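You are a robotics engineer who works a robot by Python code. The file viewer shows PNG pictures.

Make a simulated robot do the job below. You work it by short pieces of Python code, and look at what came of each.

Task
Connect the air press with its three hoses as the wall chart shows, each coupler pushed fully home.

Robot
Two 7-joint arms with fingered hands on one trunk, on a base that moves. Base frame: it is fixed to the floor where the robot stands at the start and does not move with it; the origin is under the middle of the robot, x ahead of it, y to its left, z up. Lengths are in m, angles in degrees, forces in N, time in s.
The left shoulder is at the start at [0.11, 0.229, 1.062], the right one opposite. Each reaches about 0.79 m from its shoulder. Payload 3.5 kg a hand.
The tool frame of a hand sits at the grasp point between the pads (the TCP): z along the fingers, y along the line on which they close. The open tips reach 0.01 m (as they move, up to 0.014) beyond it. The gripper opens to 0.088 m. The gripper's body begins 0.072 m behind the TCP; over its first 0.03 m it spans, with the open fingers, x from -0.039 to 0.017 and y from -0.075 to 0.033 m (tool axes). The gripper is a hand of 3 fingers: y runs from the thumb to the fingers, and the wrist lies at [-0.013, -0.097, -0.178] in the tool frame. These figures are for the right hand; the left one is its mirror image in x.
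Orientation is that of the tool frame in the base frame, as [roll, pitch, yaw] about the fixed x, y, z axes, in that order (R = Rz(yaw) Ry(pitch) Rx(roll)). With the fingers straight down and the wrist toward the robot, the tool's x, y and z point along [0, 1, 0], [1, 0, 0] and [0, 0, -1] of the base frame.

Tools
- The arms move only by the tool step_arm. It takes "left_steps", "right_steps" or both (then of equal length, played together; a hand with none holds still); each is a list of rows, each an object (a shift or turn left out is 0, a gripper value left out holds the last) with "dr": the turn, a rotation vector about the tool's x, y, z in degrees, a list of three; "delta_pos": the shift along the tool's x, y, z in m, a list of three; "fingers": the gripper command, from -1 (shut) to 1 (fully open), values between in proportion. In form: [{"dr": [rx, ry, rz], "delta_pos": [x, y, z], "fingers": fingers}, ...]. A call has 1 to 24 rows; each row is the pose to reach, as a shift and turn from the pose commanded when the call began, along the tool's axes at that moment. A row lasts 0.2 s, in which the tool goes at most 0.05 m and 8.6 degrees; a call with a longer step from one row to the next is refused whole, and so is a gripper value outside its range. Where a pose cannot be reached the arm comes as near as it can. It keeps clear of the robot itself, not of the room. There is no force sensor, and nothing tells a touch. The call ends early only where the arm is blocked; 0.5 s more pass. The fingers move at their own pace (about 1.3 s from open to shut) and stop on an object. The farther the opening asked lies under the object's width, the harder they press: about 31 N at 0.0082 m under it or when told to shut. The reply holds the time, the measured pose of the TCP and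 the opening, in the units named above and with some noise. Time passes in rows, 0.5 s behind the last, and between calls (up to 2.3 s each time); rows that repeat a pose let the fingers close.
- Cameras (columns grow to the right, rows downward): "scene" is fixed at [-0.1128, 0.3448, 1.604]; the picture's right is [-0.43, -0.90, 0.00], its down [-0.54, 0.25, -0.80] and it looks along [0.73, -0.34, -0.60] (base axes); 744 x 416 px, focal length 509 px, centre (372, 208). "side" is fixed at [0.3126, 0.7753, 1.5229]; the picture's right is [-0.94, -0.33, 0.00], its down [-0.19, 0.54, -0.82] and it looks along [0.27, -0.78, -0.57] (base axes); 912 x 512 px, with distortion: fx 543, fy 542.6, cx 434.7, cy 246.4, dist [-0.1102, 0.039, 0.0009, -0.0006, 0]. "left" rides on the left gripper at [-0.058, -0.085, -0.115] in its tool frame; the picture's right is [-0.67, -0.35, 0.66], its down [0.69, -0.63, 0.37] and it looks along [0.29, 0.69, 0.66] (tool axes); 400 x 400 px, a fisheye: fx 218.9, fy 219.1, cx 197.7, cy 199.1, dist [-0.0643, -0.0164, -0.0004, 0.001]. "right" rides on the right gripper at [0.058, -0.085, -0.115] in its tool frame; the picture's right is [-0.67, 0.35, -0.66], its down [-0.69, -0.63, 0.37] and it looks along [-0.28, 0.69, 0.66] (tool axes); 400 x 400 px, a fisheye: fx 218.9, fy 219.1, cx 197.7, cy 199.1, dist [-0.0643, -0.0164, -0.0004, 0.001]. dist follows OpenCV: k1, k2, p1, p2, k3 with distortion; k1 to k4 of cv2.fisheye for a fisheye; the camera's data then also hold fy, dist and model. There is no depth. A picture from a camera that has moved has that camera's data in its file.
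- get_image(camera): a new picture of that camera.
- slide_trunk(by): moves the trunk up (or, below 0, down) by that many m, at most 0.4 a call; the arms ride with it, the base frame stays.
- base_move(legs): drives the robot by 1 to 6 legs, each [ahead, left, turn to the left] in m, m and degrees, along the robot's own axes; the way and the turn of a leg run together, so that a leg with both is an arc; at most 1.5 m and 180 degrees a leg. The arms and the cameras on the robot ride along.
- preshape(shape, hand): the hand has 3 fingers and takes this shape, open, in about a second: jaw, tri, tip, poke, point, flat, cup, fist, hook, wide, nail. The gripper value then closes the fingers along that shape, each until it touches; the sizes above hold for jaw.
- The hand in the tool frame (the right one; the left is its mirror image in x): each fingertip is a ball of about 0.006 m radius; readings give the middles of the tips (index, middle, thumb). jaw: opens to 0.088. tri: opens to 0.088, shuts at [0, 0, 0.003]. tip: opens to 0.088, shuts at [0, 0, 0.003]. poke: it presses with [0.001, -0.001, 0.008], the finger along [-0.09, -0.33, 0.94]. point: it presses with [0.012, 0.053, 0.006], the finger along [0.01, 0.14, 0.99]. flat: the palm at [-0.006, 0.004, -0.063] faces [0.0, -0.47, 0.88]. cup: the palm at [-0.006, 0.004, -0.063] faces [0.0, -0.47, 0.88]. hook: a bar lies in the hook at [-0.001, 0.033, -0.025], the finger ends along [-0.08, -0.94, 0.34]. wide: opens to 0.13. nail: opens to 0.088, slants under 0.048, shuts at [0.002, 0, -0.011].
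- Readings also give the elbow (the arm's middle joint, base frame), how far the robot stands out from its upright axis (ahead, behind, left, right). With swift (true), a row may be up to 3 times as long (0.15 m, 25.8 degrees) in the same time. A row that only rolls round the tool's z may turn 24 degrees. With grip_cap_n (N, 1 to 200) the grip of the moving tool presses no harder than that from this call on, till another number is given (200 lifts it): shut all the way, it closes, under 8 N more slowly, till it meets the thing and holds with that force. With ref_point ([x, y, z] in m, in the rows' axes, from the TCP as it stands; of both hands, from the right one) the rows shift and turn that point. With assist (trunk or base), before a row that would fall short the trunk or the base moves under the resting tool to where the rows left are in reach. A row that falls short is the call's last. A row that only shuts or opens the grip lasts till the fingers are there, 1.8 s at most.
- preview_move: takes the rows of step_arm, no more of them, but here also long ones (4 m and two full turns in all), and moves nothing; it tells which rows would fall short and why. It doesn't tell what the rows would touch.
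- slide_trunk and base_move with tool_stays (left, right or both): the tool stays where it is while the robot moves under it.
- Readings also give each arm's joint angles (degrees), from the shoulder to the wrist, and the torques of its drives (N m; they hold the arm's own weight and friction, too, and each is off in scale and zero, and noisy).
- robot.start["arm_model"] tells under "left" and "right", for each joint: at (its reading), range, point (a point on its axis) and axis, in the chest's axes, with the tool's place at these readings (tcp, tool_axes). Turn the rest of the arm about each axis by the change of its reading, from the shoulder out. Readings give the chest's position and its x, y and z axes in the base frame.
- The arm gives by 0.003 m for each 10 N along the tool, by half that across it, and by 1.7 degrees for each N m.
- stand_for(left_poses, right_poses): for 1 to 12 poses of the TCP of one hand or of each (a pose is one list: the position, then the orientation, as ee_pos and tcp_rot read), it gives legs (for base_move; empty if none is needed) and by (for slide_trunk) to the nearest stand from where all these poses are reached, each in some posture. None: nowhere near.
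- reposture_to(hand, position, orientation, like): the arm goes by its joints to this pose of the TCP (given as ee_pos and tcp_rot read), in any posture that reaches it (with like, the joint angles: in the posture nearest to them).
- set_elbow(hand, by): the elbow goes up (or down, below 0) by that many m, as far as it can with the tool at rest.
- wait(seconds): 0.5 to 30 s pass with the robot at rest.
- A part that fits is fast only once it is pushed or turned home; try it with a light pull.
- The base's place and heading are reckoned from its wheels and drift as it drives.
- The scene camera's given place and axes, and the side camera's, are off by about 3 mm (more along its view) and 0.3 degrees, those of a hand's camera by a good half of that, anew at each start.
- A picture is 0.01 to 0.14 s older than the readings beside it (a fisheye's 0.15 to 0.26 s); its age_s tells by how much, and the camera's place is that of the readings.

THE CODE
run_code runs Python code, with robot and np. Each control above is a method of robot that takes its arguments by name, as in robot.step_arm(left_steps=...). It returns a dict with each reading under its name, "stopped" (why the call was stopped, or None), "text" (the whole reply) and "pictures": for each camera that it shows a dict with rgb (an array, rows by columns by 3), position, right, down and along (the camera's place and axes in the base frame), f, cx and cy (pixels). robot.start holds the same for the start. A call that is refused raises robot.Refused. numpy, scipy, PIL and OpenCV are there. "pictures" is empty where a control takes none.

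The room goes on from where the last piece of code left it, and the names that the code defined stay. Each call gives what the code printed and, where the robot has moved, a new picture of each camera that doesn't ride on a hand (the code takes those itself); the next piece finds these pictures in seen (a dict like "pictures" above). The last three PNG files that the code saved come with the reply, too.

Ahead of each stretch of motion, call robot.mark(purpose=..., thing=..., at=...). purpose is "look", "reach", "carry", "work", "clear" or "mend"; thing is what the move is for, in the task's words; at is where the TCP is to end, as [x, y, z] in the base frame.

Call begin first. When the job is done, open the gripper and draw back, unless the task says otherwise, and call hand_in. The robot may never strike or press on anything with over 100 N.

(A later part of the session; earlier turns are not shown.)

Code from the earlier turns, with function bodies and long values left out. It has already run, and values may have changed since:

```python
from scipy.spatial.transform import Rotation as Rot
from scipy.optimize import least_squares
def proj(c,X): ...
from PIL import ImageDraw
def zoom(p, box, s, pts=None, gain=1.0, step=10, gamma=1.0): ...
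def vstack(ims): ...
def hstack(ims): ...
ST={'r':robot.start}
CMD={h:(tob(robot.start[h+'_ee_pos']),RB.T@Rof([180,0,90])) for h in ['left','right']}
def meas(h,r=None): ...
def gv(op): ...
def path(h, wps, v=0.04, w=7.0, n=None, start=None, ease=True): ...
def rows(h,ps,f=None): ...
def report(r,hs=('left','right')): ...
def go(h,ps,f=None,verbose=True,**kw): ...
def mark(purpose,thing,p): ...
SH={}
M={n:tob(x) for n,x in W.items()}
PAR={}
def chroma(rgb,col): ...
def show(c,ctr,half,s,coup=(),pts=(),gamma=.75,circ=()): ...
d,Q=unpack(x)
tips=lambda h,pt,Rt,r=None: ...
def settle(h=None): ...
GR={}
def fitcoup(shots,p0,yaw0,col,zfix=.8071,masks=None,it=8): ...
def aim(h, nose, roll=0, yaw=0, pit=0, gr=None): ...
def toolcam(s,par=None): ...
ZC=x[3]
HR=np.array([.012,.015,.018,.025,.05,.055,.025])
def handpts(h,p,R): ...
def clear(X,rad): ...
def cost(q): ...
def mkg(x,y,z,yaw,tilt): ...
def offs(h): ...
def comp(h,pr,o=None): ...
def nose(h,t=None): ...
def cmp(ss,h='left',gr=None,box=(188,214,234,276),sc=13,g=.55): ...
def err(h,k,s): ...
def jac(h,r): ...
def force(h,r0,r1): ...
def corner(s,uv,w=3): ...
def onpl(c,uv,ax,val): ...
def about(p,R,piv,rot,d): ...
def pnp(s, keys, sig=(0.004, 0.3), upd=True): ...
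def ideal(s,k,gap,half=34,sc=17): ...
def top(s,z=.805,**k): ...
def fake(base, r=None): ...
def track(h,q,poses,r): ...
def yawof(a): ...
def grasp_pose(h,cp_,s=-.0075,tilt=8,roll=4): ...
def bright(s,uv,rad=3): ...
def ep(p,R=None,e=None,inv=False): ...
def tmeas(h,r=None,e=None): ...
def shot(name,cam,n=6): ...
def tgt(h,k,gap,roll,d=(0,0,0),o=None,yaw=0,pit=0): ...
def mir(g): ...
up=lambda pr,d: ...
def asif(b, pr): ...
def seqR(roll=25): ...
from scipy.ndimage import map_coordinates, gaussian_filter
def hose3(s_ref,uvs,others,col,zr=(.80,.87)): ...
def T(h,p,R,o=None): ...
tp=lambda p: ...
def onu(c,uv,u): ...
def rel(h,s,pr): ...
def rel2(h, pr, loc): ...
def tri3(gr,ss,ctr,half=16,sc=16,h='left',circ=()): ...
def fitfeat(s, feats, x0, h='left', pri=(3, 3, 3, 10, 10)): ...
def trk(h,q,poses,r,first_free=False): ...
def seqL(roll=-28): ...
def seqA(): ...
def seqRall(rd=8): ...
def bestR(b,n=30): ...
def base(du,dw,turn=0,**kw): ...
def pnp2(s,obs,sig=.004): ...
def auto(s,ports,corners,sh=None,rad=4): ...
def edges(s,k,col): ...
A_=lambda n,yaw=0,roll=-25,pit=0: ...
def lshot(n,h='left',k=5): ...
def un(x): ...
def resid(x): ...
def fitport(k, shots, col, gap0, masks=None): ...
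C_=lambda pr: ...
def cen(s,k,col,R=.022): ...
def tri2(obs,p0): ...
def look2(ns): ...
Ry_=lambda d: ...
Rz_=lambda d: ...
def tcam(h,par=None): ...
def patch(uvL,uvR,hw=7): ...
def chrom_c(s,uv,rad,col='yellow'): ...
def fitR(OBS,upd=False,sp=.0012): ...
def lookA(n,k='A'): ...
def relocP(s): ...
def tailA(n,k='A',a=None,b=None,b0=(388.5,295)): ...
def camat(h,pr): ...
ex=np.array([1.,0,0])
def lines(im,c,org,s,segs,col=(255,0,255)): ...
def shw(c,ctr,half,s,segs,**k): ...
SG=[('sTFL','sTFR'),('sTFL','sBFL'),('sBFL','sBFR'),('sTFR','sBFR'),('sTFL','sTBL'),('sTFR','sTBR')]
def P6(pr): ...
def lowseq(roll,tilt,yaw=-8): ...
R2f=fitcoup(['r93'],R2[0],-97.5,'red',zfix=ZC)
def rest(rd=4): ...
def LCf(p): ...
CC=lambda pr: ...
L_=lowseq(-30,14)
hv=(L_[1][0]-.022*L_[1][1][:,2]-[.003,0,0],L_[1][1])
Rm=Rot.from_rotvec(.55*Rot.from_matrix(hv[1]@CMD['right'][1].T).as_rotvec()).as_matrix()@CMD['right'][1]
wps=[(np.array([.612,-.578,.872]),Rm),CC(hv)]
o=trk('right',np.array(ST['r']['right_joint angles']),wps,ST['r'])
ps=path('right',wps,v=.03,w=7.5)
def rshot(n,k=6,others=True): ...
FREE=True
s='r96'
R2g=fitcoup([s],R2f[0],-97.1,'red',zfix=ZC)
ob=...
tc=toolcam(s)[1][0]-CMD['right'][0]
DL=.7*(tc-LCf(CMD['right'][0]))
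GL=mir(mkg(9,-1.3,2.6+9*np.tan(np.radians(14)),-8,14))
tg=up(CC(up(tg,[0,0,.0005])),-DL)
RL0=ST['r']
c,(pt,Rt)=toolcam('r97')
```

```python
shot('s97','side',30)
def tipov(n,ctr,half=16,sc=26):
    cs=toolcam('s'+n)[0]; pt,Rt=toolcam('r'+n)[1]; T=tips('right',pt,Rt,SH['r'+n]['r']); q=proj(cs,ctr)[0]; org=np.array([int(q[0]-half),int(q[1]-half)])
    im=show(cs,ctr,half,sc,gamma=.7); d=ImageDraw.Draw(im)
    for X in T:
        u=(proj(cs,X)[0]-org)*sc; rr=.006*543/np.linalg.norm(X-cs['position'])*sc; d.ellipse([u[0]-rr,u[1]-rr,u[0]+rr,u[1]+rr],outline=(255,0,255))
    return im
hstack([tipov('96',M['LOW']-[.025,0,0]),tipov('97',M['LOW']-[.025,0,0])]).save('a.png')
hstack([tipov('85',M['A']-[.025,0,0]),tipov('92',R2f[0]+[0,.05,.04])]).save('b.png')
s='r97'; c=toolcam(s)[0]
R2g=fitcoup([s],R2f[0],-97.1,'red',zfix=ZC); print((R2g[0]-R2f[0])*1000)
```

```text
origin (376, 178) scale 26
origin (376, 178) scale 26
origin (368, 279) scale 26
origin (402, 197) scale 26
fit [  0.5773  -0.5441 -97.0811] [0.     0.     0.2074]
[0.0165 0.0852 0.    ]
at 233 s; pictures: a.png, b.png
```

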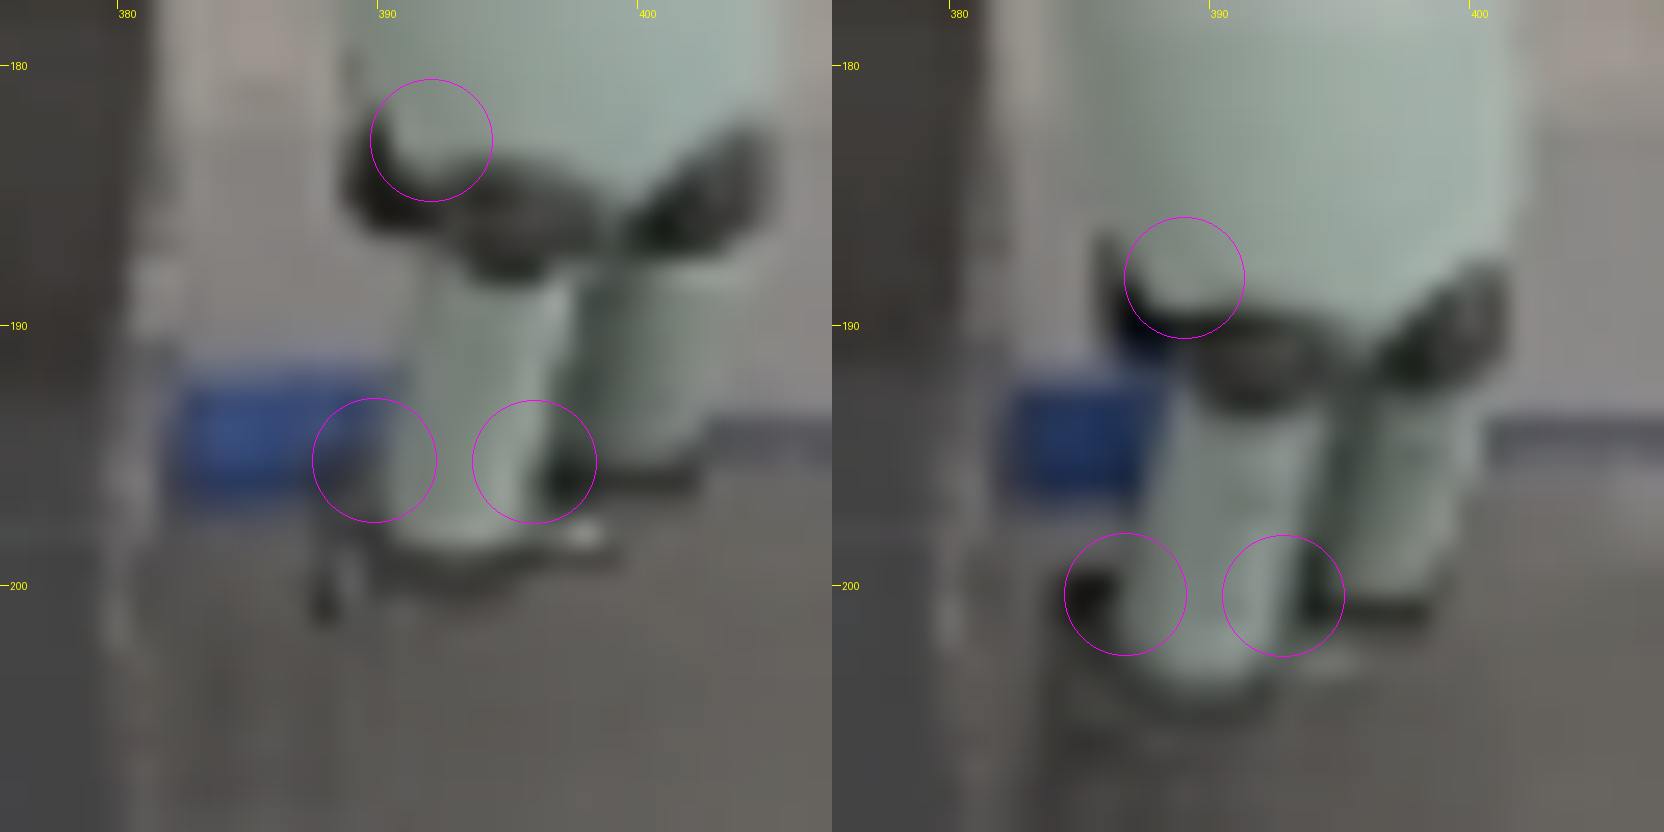

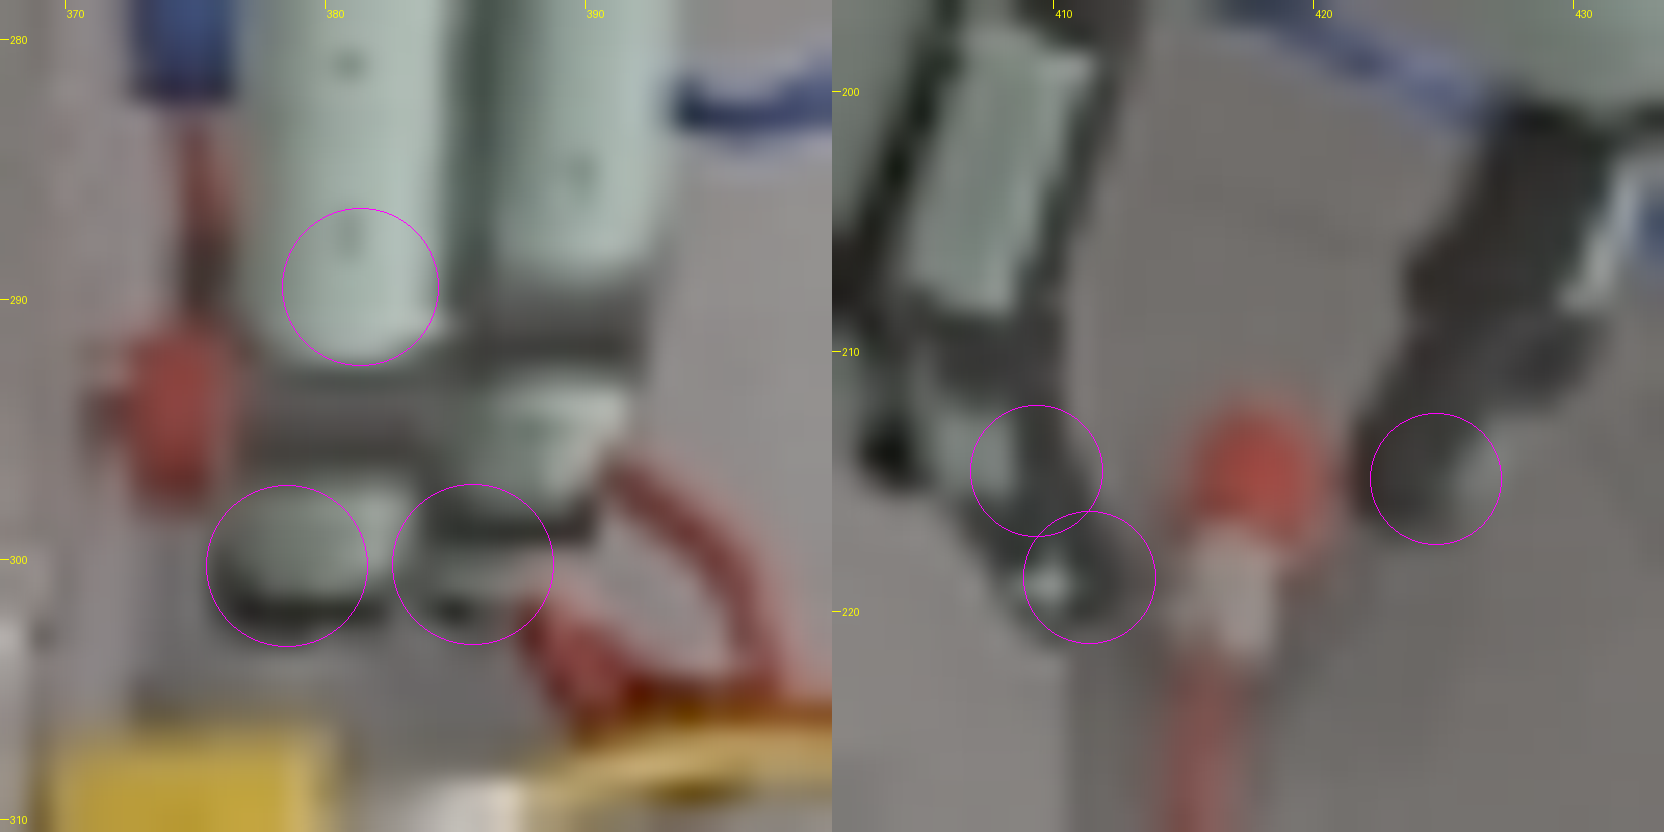

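```python
B0=CMD['right']; B0=(B0[0]-.0017*B0[1][:,2]-[.0008,0,0],B0[1])
mark('work','blue coupler at supply LOW (press home again)',B0[0]+[.01,0,0])
r=go('right',[B0,B0],[gv(.022),-1],grip_cap_n=20); force('right',RL0,r); rshot('98',8)
ps=[up(B0,np.array(d)/1000) for d in ([1.5,0,0],[4,0,0],[6.5,0,0],[8.5,0,0],[9.5,0,0])]
r=go('right',ps,-1); force('right',RL0,ST['r'])
rshot('99',20)
def lookL(n): return hstack([cmp(['r'+n],'right',box=(160,212,216,276),sc=12,g=.5),zoom(SH['s'+n],(374,180,404,210),25,gamma=.7)])
vstack([lookL('98'),lookL('99')]).save('a.png')
def front(s,k,col,dzs=(-.002,0,.002)):
    c=toolcam(s)[0]; ch=chroma(SH[s]['rgb'],col); ds=np.arange(-.008,.012,.0001)
    pf=np.mean([map_coordinates(ch,(proj(c,M[k]+np.outer(ds,[-1,0,0])+[0,0,dz])-.5).T[::-1],order=1) for dz in dzs],0)
    top_=pf.max(); bg=np.median(pf[ds<-.005]); return round(ds[pf>(top_+bg)/2][0]*1000,1),round(top_)
print([front(s,'LOW','blue') for s in('s93','s97','s98','s99')])
```

```text
right t 233.8 tcp [ 0.6482 -0.5997  0.8409] err mm [-0.7 -1.7 -1.8] rot err [-0.1  0.1 -0.3] open 0.0075 
  q [74.7, 67.9, -39.0, 48.4, 119.7, -113.1, -76.5] elbow [ 0.351 -0.514  1.017] tq [13.09, 9.05, 3.19, 0.83, -0.02, -0.05, 0.08] 
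  tips [[0.0062, 0.0075, 0.003], [-0.0091, 0.0097, 0.0021], [0.0003, -0.0107, 0.0029]]
dtau [ 0.17 -0.97 -0.15 -0.4   0.05 -0.06 -0.01] force at tcp [ 0.2 -0.   1. ] resid [ 0.7  -0.69  0.1  -0.3   0.04 -0.03 -0.02] wrench [-8.56  3.54  0.01 -0.78 -1.83 -0.02]
right t 235.0 tcp [ 0.6533 -0.6016  0.8401] err mm [-5.  -3.6 -2.6] rot err [-0.2  0.5 -0.3] open 0.0057 
  q [77.1, 65.5, -39.4, 43.3, 118.3, -113.8, -78.5] elbow [ 0.364 -0.509  1.019] tq [17.74, 8.28, 5.04, 3.05, 0.1, 1.85, -0.32] 
  tips [[0.0085, 0.0075, 0.0034], [-0.0103, 0.0095, 0.0038], [0.0037, -0.0089, 0.0022]]
dtau [ 4.82 -1.74  1.7   1.82  0.17  1.84 -0.41] force at tcp [-13.8   1.7  -2. ] resid [ 0.14 -0.16 -0.29  0.18 -0.08  0.02  0.04] wrench [-13.6    0.79  -1.73   0.28   0.08   0.07]
[(np.float64(1.9), 35), (np.float64(1.9), 37), (np.float64(1.5), 39), (np.float64(-0.0), 18)]
at 235 s; pictures: scene, side, a.png
```

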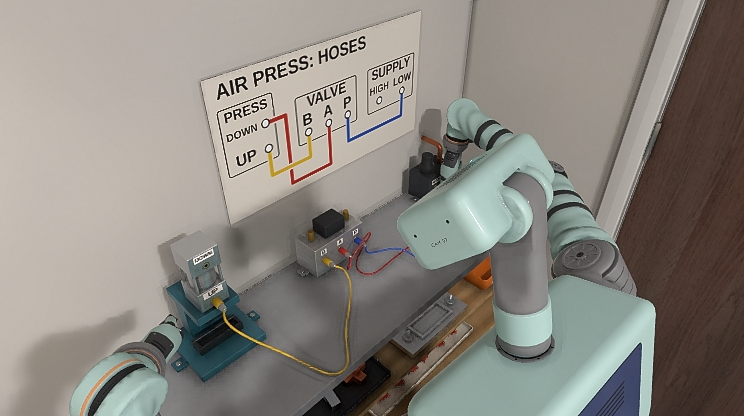

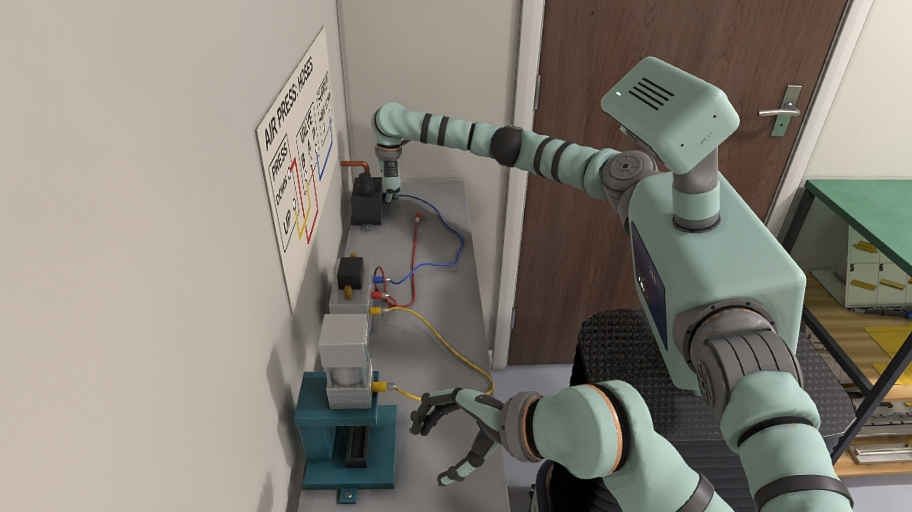

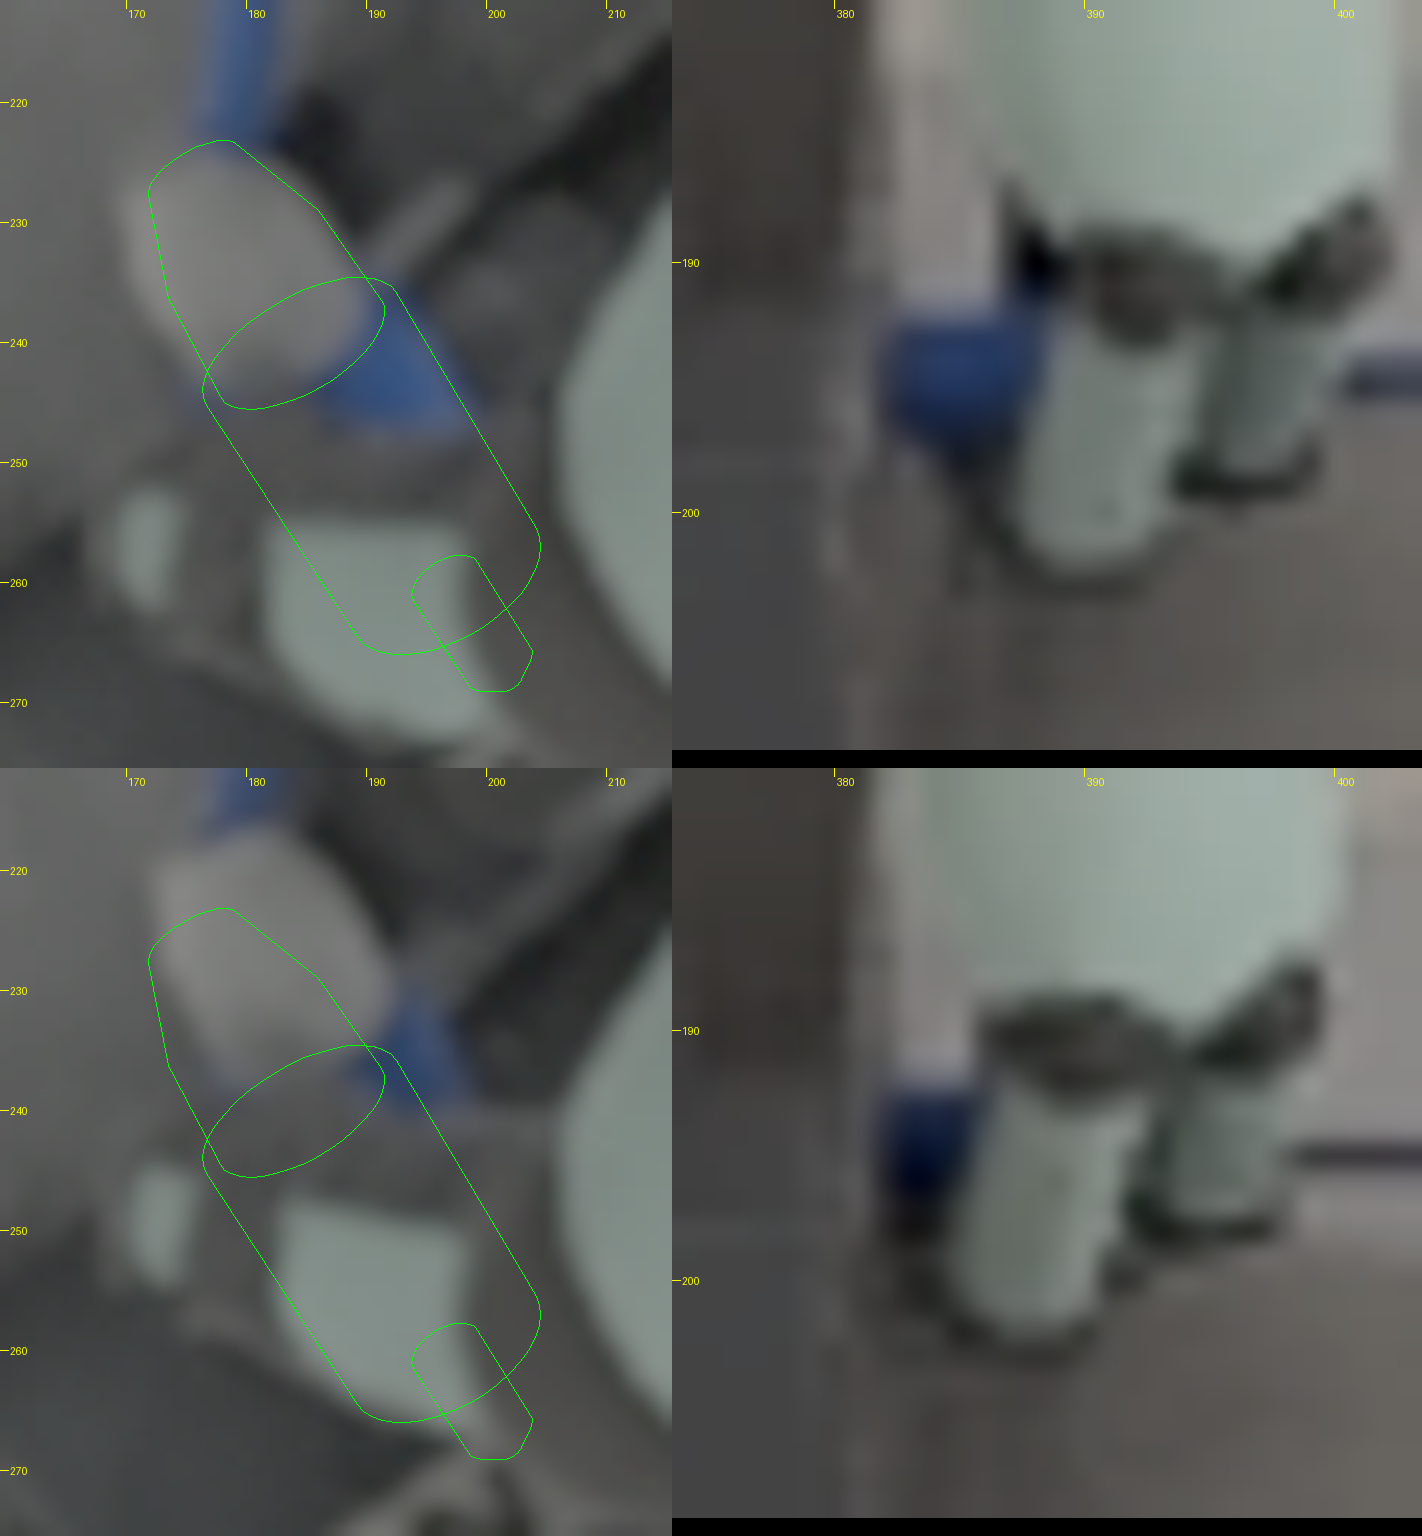

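```python
B1=CMD['right']
r=go('right',[up(B1,np.array(d)/1000) for d in ([1.5,.4,.2],[3,.8,.4])],-1); force('right',RL0,r); rshot('100',20)
mark('work','blue coupler at supply LOW (light pull)',B1[0]-[.007,0,0])
r=go('right',[up(B1,np.array(d)/1000) for d in ([1,.6,.3],[-2.5,.2,.1],[-5,0,0],[-6,0,0])],-1,grip_cap_n=14); force('right',RL0,r); rshot('101',20)
vstack([lookL('100'),lookL('101')]).save('a.png')
print([front(s,'LOW','blue') for s in('s93','s97','s98','s99','s100','s101')])
```

```text
right t 235.9 tcp [ 0.6546 -0.6016  0.8411] err mm [-6.7 -4.4 -2. ] rot err [-0.3  0.5 -0.3] open 0.0061 
  q [77.9, 64.6, -39.6, 41.7, 117.7, -114.0, -79.1] elbow [ 0.365 -0.5    1.019] tq [21.08, 5.68, 5.93, 3.69, 0.56, 2.93, -0.49] 
  tips [[0.0088, 0.0085, 0.0026], [-0.0098, 0.0098, 0.0041], [0.0041, -0.0076, 0.0012]]
dtau [ 8.16 -4.34  2.59  2.46  0.63  2.92 -0.58] force at tcp [-20.9   1.3  -2. ] resid [ 1.34 -0.97 -0.26 -0.35 -0.06  0.05  0.1 ] wrench [-36.08   7.27  -3.34  -1.15  -3.06   0.14]
right t 236.9 tcp [ 0.6504 -0.6017  0.8399] err mm [-1.9 -3.7 -2.8] rot err [-0.2  0.2  0. ] open 0.0057 
  q [75.6, 66.8, -38.9, 46.1, 119.1, -113.6, -77.6] elbow [ 0.358 -0.512  1.015] tq [15.32, 9.92, 4.69, 2.31, 0.17, 0.5, 0.01] 
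  tips [[0.0045, 0.0078, 0.003], [-0.0094, 0.0102, 0.0039], [0.0014, -0.009, 0.0018]]
dtau [ 2.4  -0.1   1.35  1.08  0.24  0.49 -0.08] force at tcp [-2.7 -1.  -3.8] resid [-0.32 -0.1   0.15  0.16 -0.05  0.    0.01] wrench [-0.44 -2.31 -3.43  0.31  0.48  0.02]
[(np.float64(1.9), 35), (np.float64(1.9), 37), (np.float64(1.5), 39), (np.float64(-0.0), 18), (np.float64(-0.1), 15), (np.float64(0.2), 29)]
at 237 s; pictures: scene, side, a.png
```

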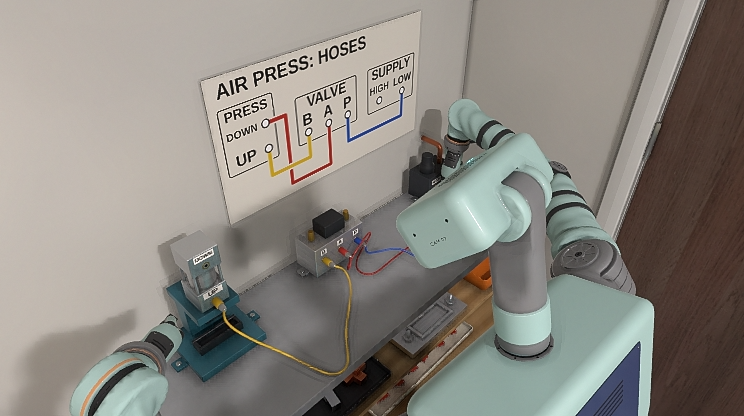

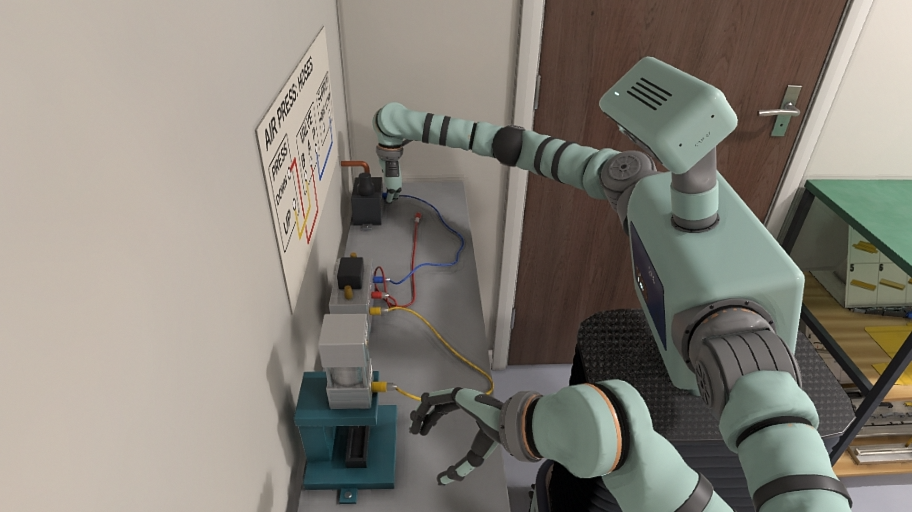

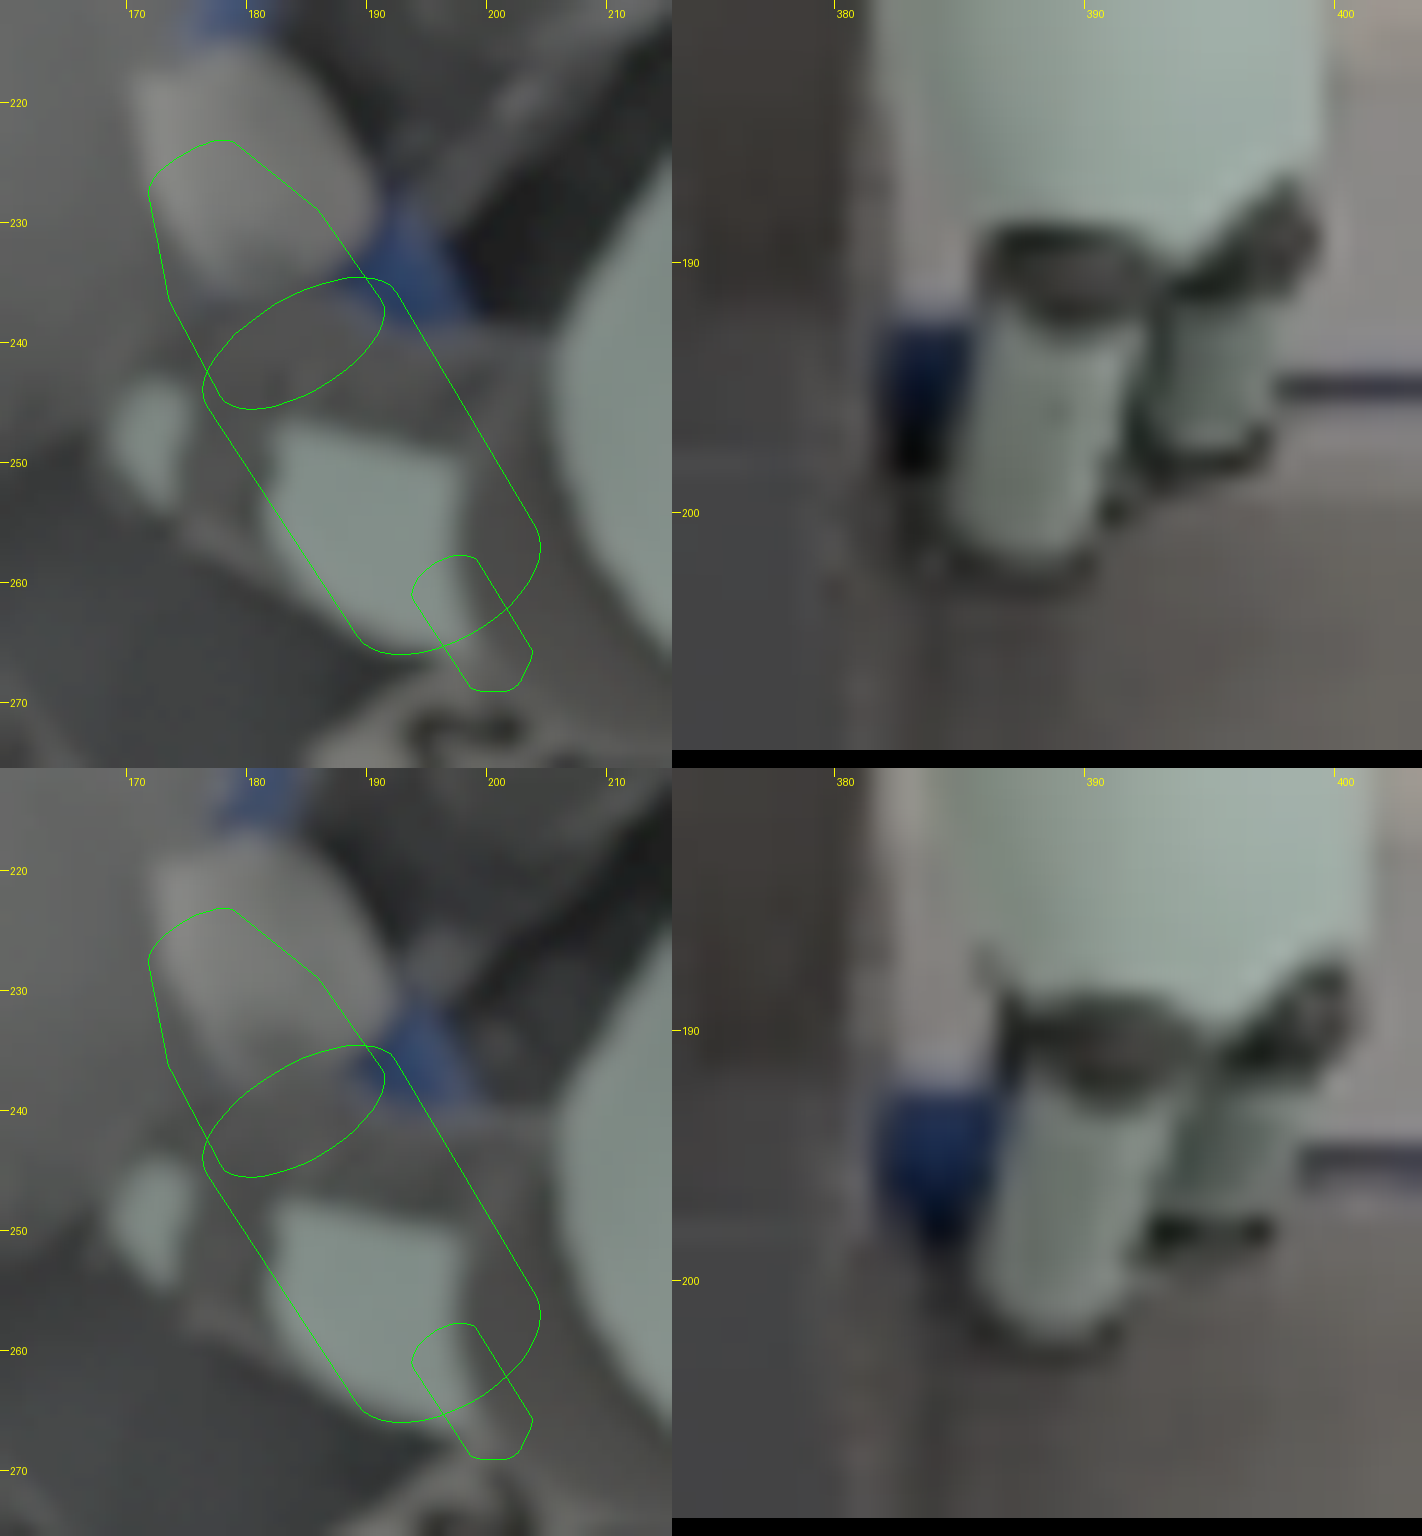

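```python
B2=CMD['right']
r=go('right',[up(B2,[-.002,0,0]),up(B2,[-.0035,0,0])],-1); force('right',RL0,r); rshot('102',12)
print([front(s,'LOW','blue') for s in('s101','s102')])
B3=CMD['right']; DL=np.array([0,0,.0003])
g2=grasp_pose('right',R2f,s=-.008); g2[0][2]=.8113
hv2=up(CC(up(g2,[0,0,.026])),-DL)
Rm=Rot.from_rotvec(.5*Rot.from_matrix(hv2[1]@B3[1].T).as_rotvec()).as_matrix()@B3[1]
wps=[(B3[0]-.022*B3[1][:,2]-[.005,0,0],B3[1]),(np.array([.605,-.56,.868]),Rm),hv2]
o=trk('right',np.array(ST['r']['right_joint angles']),wps,ST['r']); print({k:np.round(v,3) for k,v in o.items()})
ps=path('right',wps,v=.022,w=7.8); print(len(ps)); print(robot.preview_move(right_steps=rows('right',ps))['text'])
print(np.array([p[0] for p in ps]).round(3))
```

```text
right t 237.7 tcp [ 0.6491 -0.6008  0.8416] err mm [ 0.3 -2.8 -1.1] rot err [ 0.2  0.  -0.1] open 0.0071 
  q [74.7, 67.7, -38.5, 48.0, 119.7, -113.3, -76.9] elbow [ 0.351 -0.513  1.014] tq [10.96, 10.3, 2.91, 1.12, 0.09, -0.65, 0.32] 
  tips [[0.0053, 0.0069, 0.0034], [-0.0097, 0.0095, 0.0043], [0.0007, -0.0083, 0.0014]]
dtau [-1.96  0.28 -0.43 -0.11  0.16 -0.66  0.23] force at tcp [ 6.2 -2.1  0. ] resid [-0.47  0.04  0.24  0.12 -0.04  0.02  0.02] wrench [ 9.41 -3.54  0.42  0.32  0.68  0.03]
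[(np.float64(0.2), 29), (np.float64(0.2), 38)]
{'margin': np.float64(35.419), 'clear': np.float64(0.07), 'err': np.float64(0.0), 'step': np.float64(14.666), 'Q': array([[  73.536,   71.06 ,  -38.439,   55.935,  123.151, -115.37 ,  -70.678],
       [  53.603,   89.023,  -32.281,   84.769,  116.477,  -76.244,  -24.78 ],
       [  39.848,  100.767,  -35.071,  108.581,   75.506,  -52.018,   56.64 ]])}
22
every row is in reach
right fingertips at the last pose, as now bent (base frame): [[0.737, -0.292, 0.833], [0.743, -0.305, 0.834], [0.722, -0.3, 0.834]]
[[ 0.647 -0.596  0.846]
 [ 0.642 -0.591  0.856]
 [ 0.636 -0.585  0.862]
 [ 0.631 -0.581  0.863]
 [ 0.627 -0.578  0.865]
 [ 0.623 -0.574  0.866]
 [ 0.62  -0.572  0.867]
 [ 0.616 -0.569  0.867]
 [ 0.613 -0.567  0.868]
 [ 0.61  -0.564  0.868]
 [ 0.607 -0.562  0.868]
 [ 0.604 -0.559  0.868]
 [ 0.601 -0.556  0.867]
 [ 0.598 -0.554  0.865]
 [ 0.595 -0.551  0.863]
 [ 0.592 -0.548  0.86 ]
 [ 0.589 -0.545  0.856]
 [ 0.586 -0.543  0.852]
 [ 0.584 -0.54   0.847]
 [ 0.581 -0.538  0.842]
 [ 0.58  -0.536  0.838]
 [ 0.579 -0.535  0.837]]
at 238 s; pictures: scene, side
```

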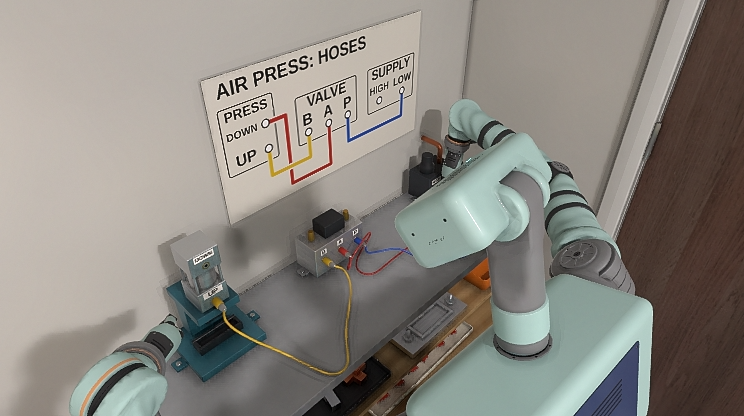

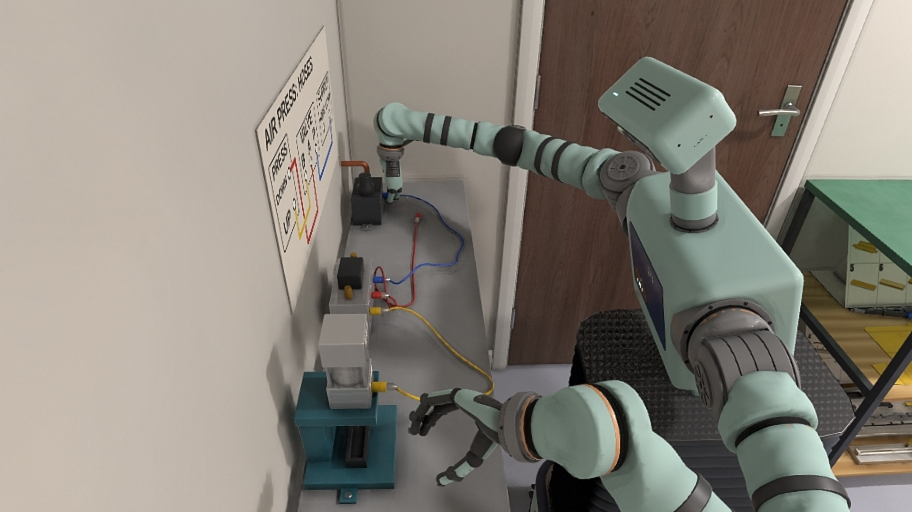

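```python
ps=path('right',[wps[0],wps[1],wps[2]],v=.02,w=6.6); print(len(ps))
mark('clear','blue coupler at supply LOW',wps[0][0])
r=go('right',[B3],gv(.022),verbose=False)
mark('reach','red hose, second coupler',g2[0])
r=go('right',ps,gv(.022)); settle(); report(ST['r'],['right'])
rshot('103',20)
for k,col in(('LOW','blue'),('P','blue'),('A','red'),('B','yellow'),('UP','yellow')): print(k,edges('s103',k,col),front('s103',k,col))
c,(pt,Rt)=toolcam('r103')
show(c,R2f[0],40,12,[R2f],gamma=.6).save('a.png')
hstack([zoom(SH[s],(374,180,404,210),25,gamma=.7) for s in('s93','s103')]).save('b.png')
```

```text
22
right t 243.6 tcp [ 0.5763 -0.5369  0.8358] err mm [-2.8 -1.4 -1.6] rot err [-0.1  0.2 -0.1] open 0.0225 
  q [40.6, 101.5, -36.3, 108.6, 75.8, -51.3, 56.5] elbow [ 0.198 -0.578  1.086] tq [6.68, 12.11, 5.39, -0.71, -0.32, 0.1, 0.12] 
  tips [[0.0047, 0.0155, 0.003], [-0.0098, 0.0178, 0.0033], [0.0, -0.0174, 0.0023]]
right t 244.1 tcp [ 0.5763 -0.537   0.8359] err mm [-2.9 -1.5 -1.5] rot err [-0.1  0.3 -0.1] open 0.0225 
  q [40.6, 101.5, -36.3, 108.6, 75.9, -51.3, 56.4] elbow [ 0.198 -0.578  1.086] tq [7.28, 11.68, 5.18, -0.87, -0.28, 0.15, 0.05] 
  tips [[0.0047, 0.0155, 0.003], [-0.0098, 0.0178, 0.0033], [0.0, -0.0174, 0.0023]]
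LOW [ 0.8 19.4] (np.float64(0.8), 31)
P [ 1.1 19.3] (np.float64(1.1), 73)
A [ 1.  20.6] (np.float64(1.0), 99)
B [ 0.7 20.7] (np.float64(0.7), 106)
UP [ 0.8 20.4] (np.float64(0.9), 102)
origin (126, 214) scale 12
at 244 s; pictures: scene, side, a.png, b.png
```

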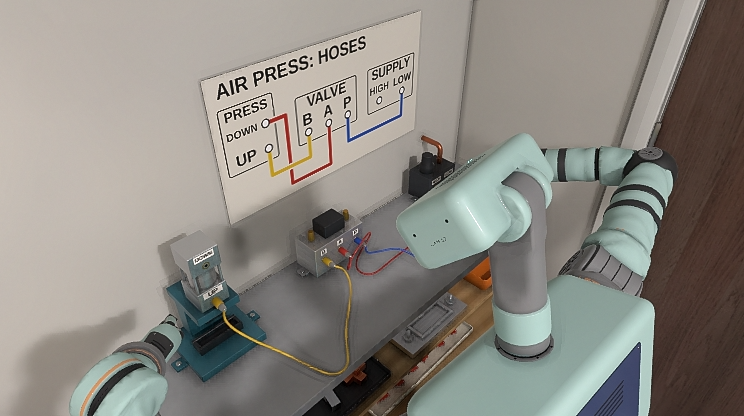

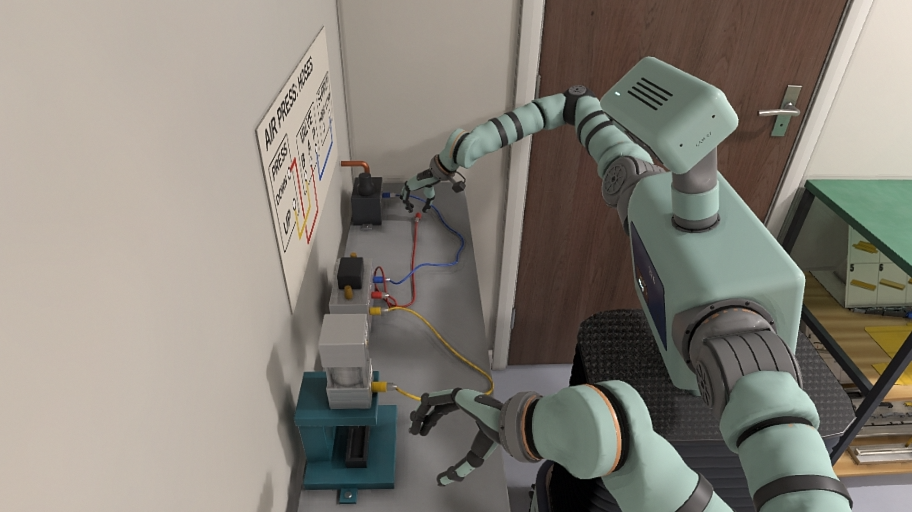

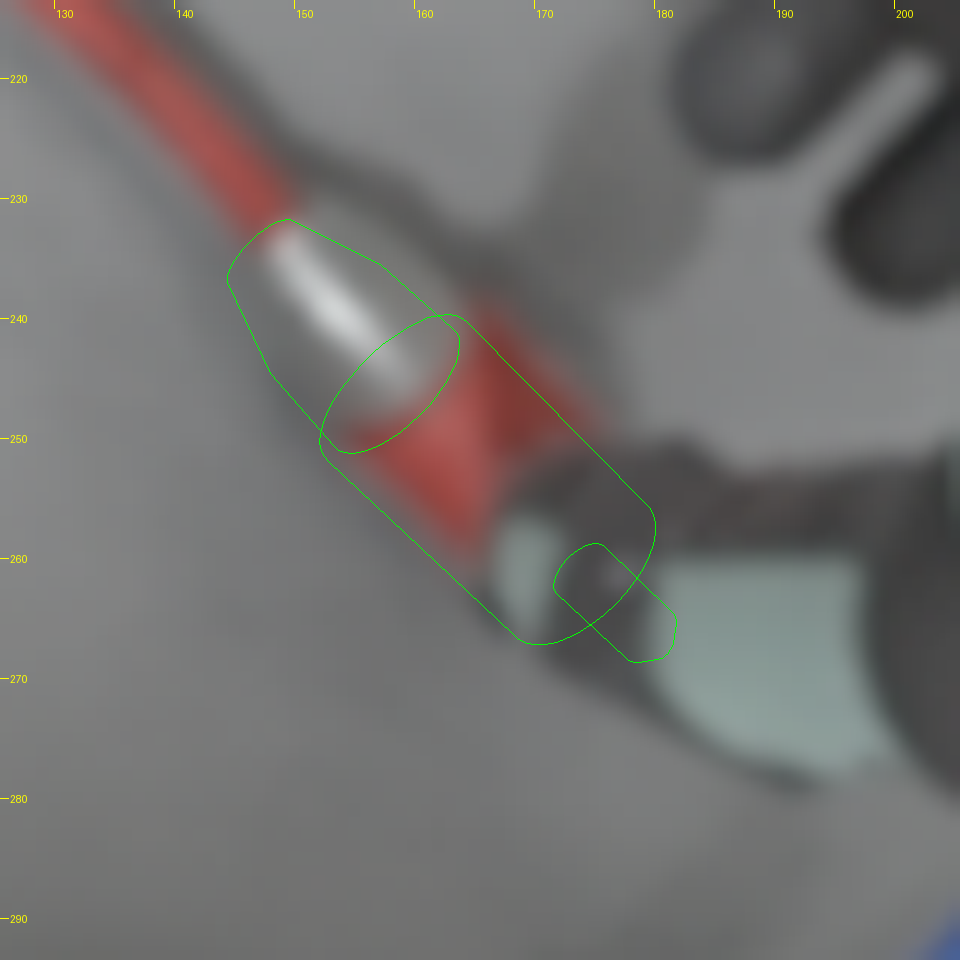

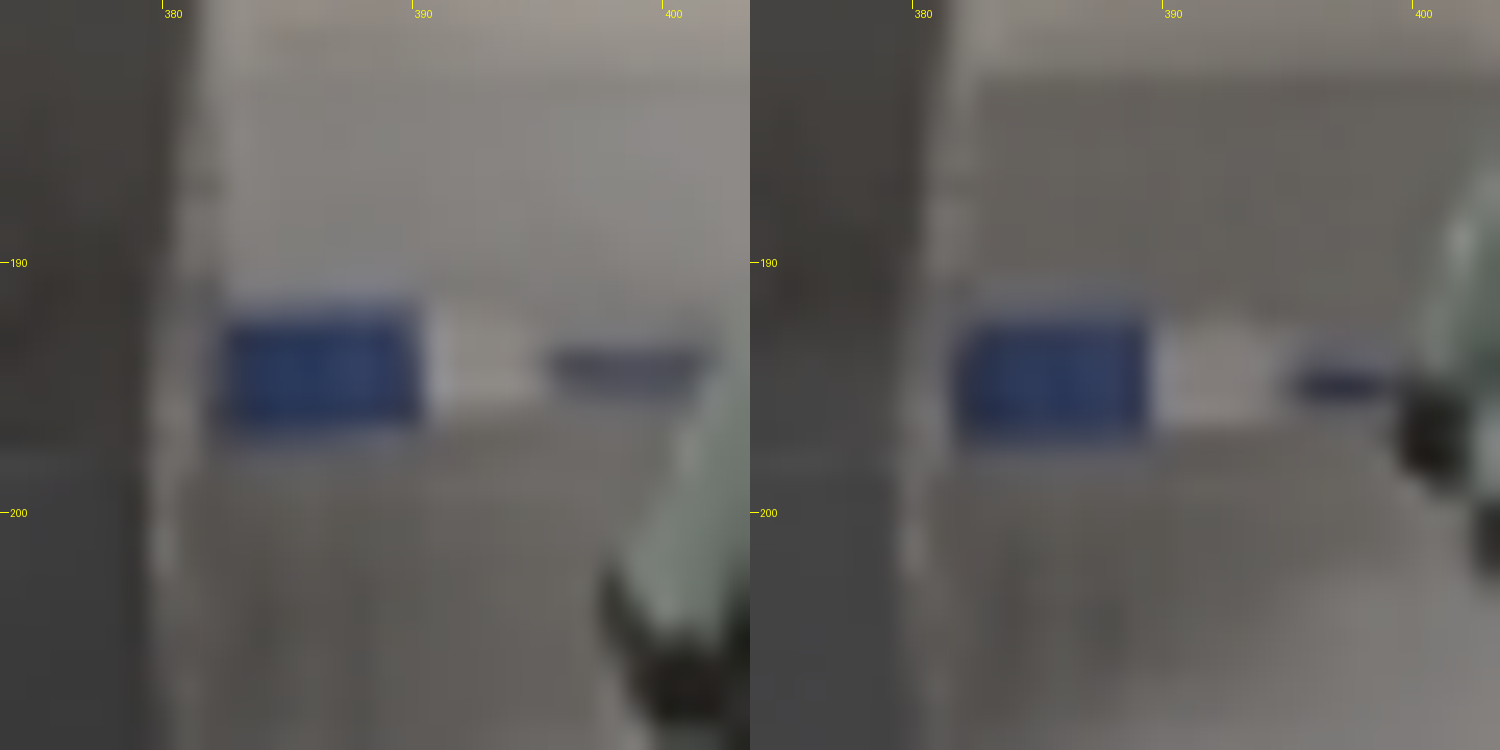

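```python
c,(pt,Rt)=toolcam('r103')
# tail end and rear rim of the sleeve, by eye, against the outline
def shiftfit(s,X,duv):
    c=toolcam(s)[0]; q0=proj(c,X)[0]; so=least_squares(lambda d:proj(c,X+[d[0],d[1],0])[0]-q0-duv,[0,0],x_scale=.001); return np.r_[so.x,0]
d=shiftfit('r103',R2f[0]-.012*R2f[1],np.array([1.7,-1.4])); print(d*1000)
R2h=(R2f[0]+d,R2f[1])
hstack([show(c,R2f[0],30,15,[R2h],gamma=.6),show(toolcam('r77')[0],Q['R1'][0],30,15,[(Q['R1'][0]+[-.0012,.0004,0],Q['R1'][1])],gamma=.6)]).save('a.png')
tipov('103',R2f[0]+[0,0,.02]).save('b.png')
print('reading-based z',meas('right')[0], 'model',pt)
```

```text
[ 2.0843 -1.0029  0.    ]
origin (136, 224) scale 15
origin (133, 224) scale 15
origin (402, 194) scale 26
reading-based z [ 0.5763 -0.537   0.8359] model [ 0.5791 -0.5364  0.8373]
at 244 s; pictures: a.png, b.png
```

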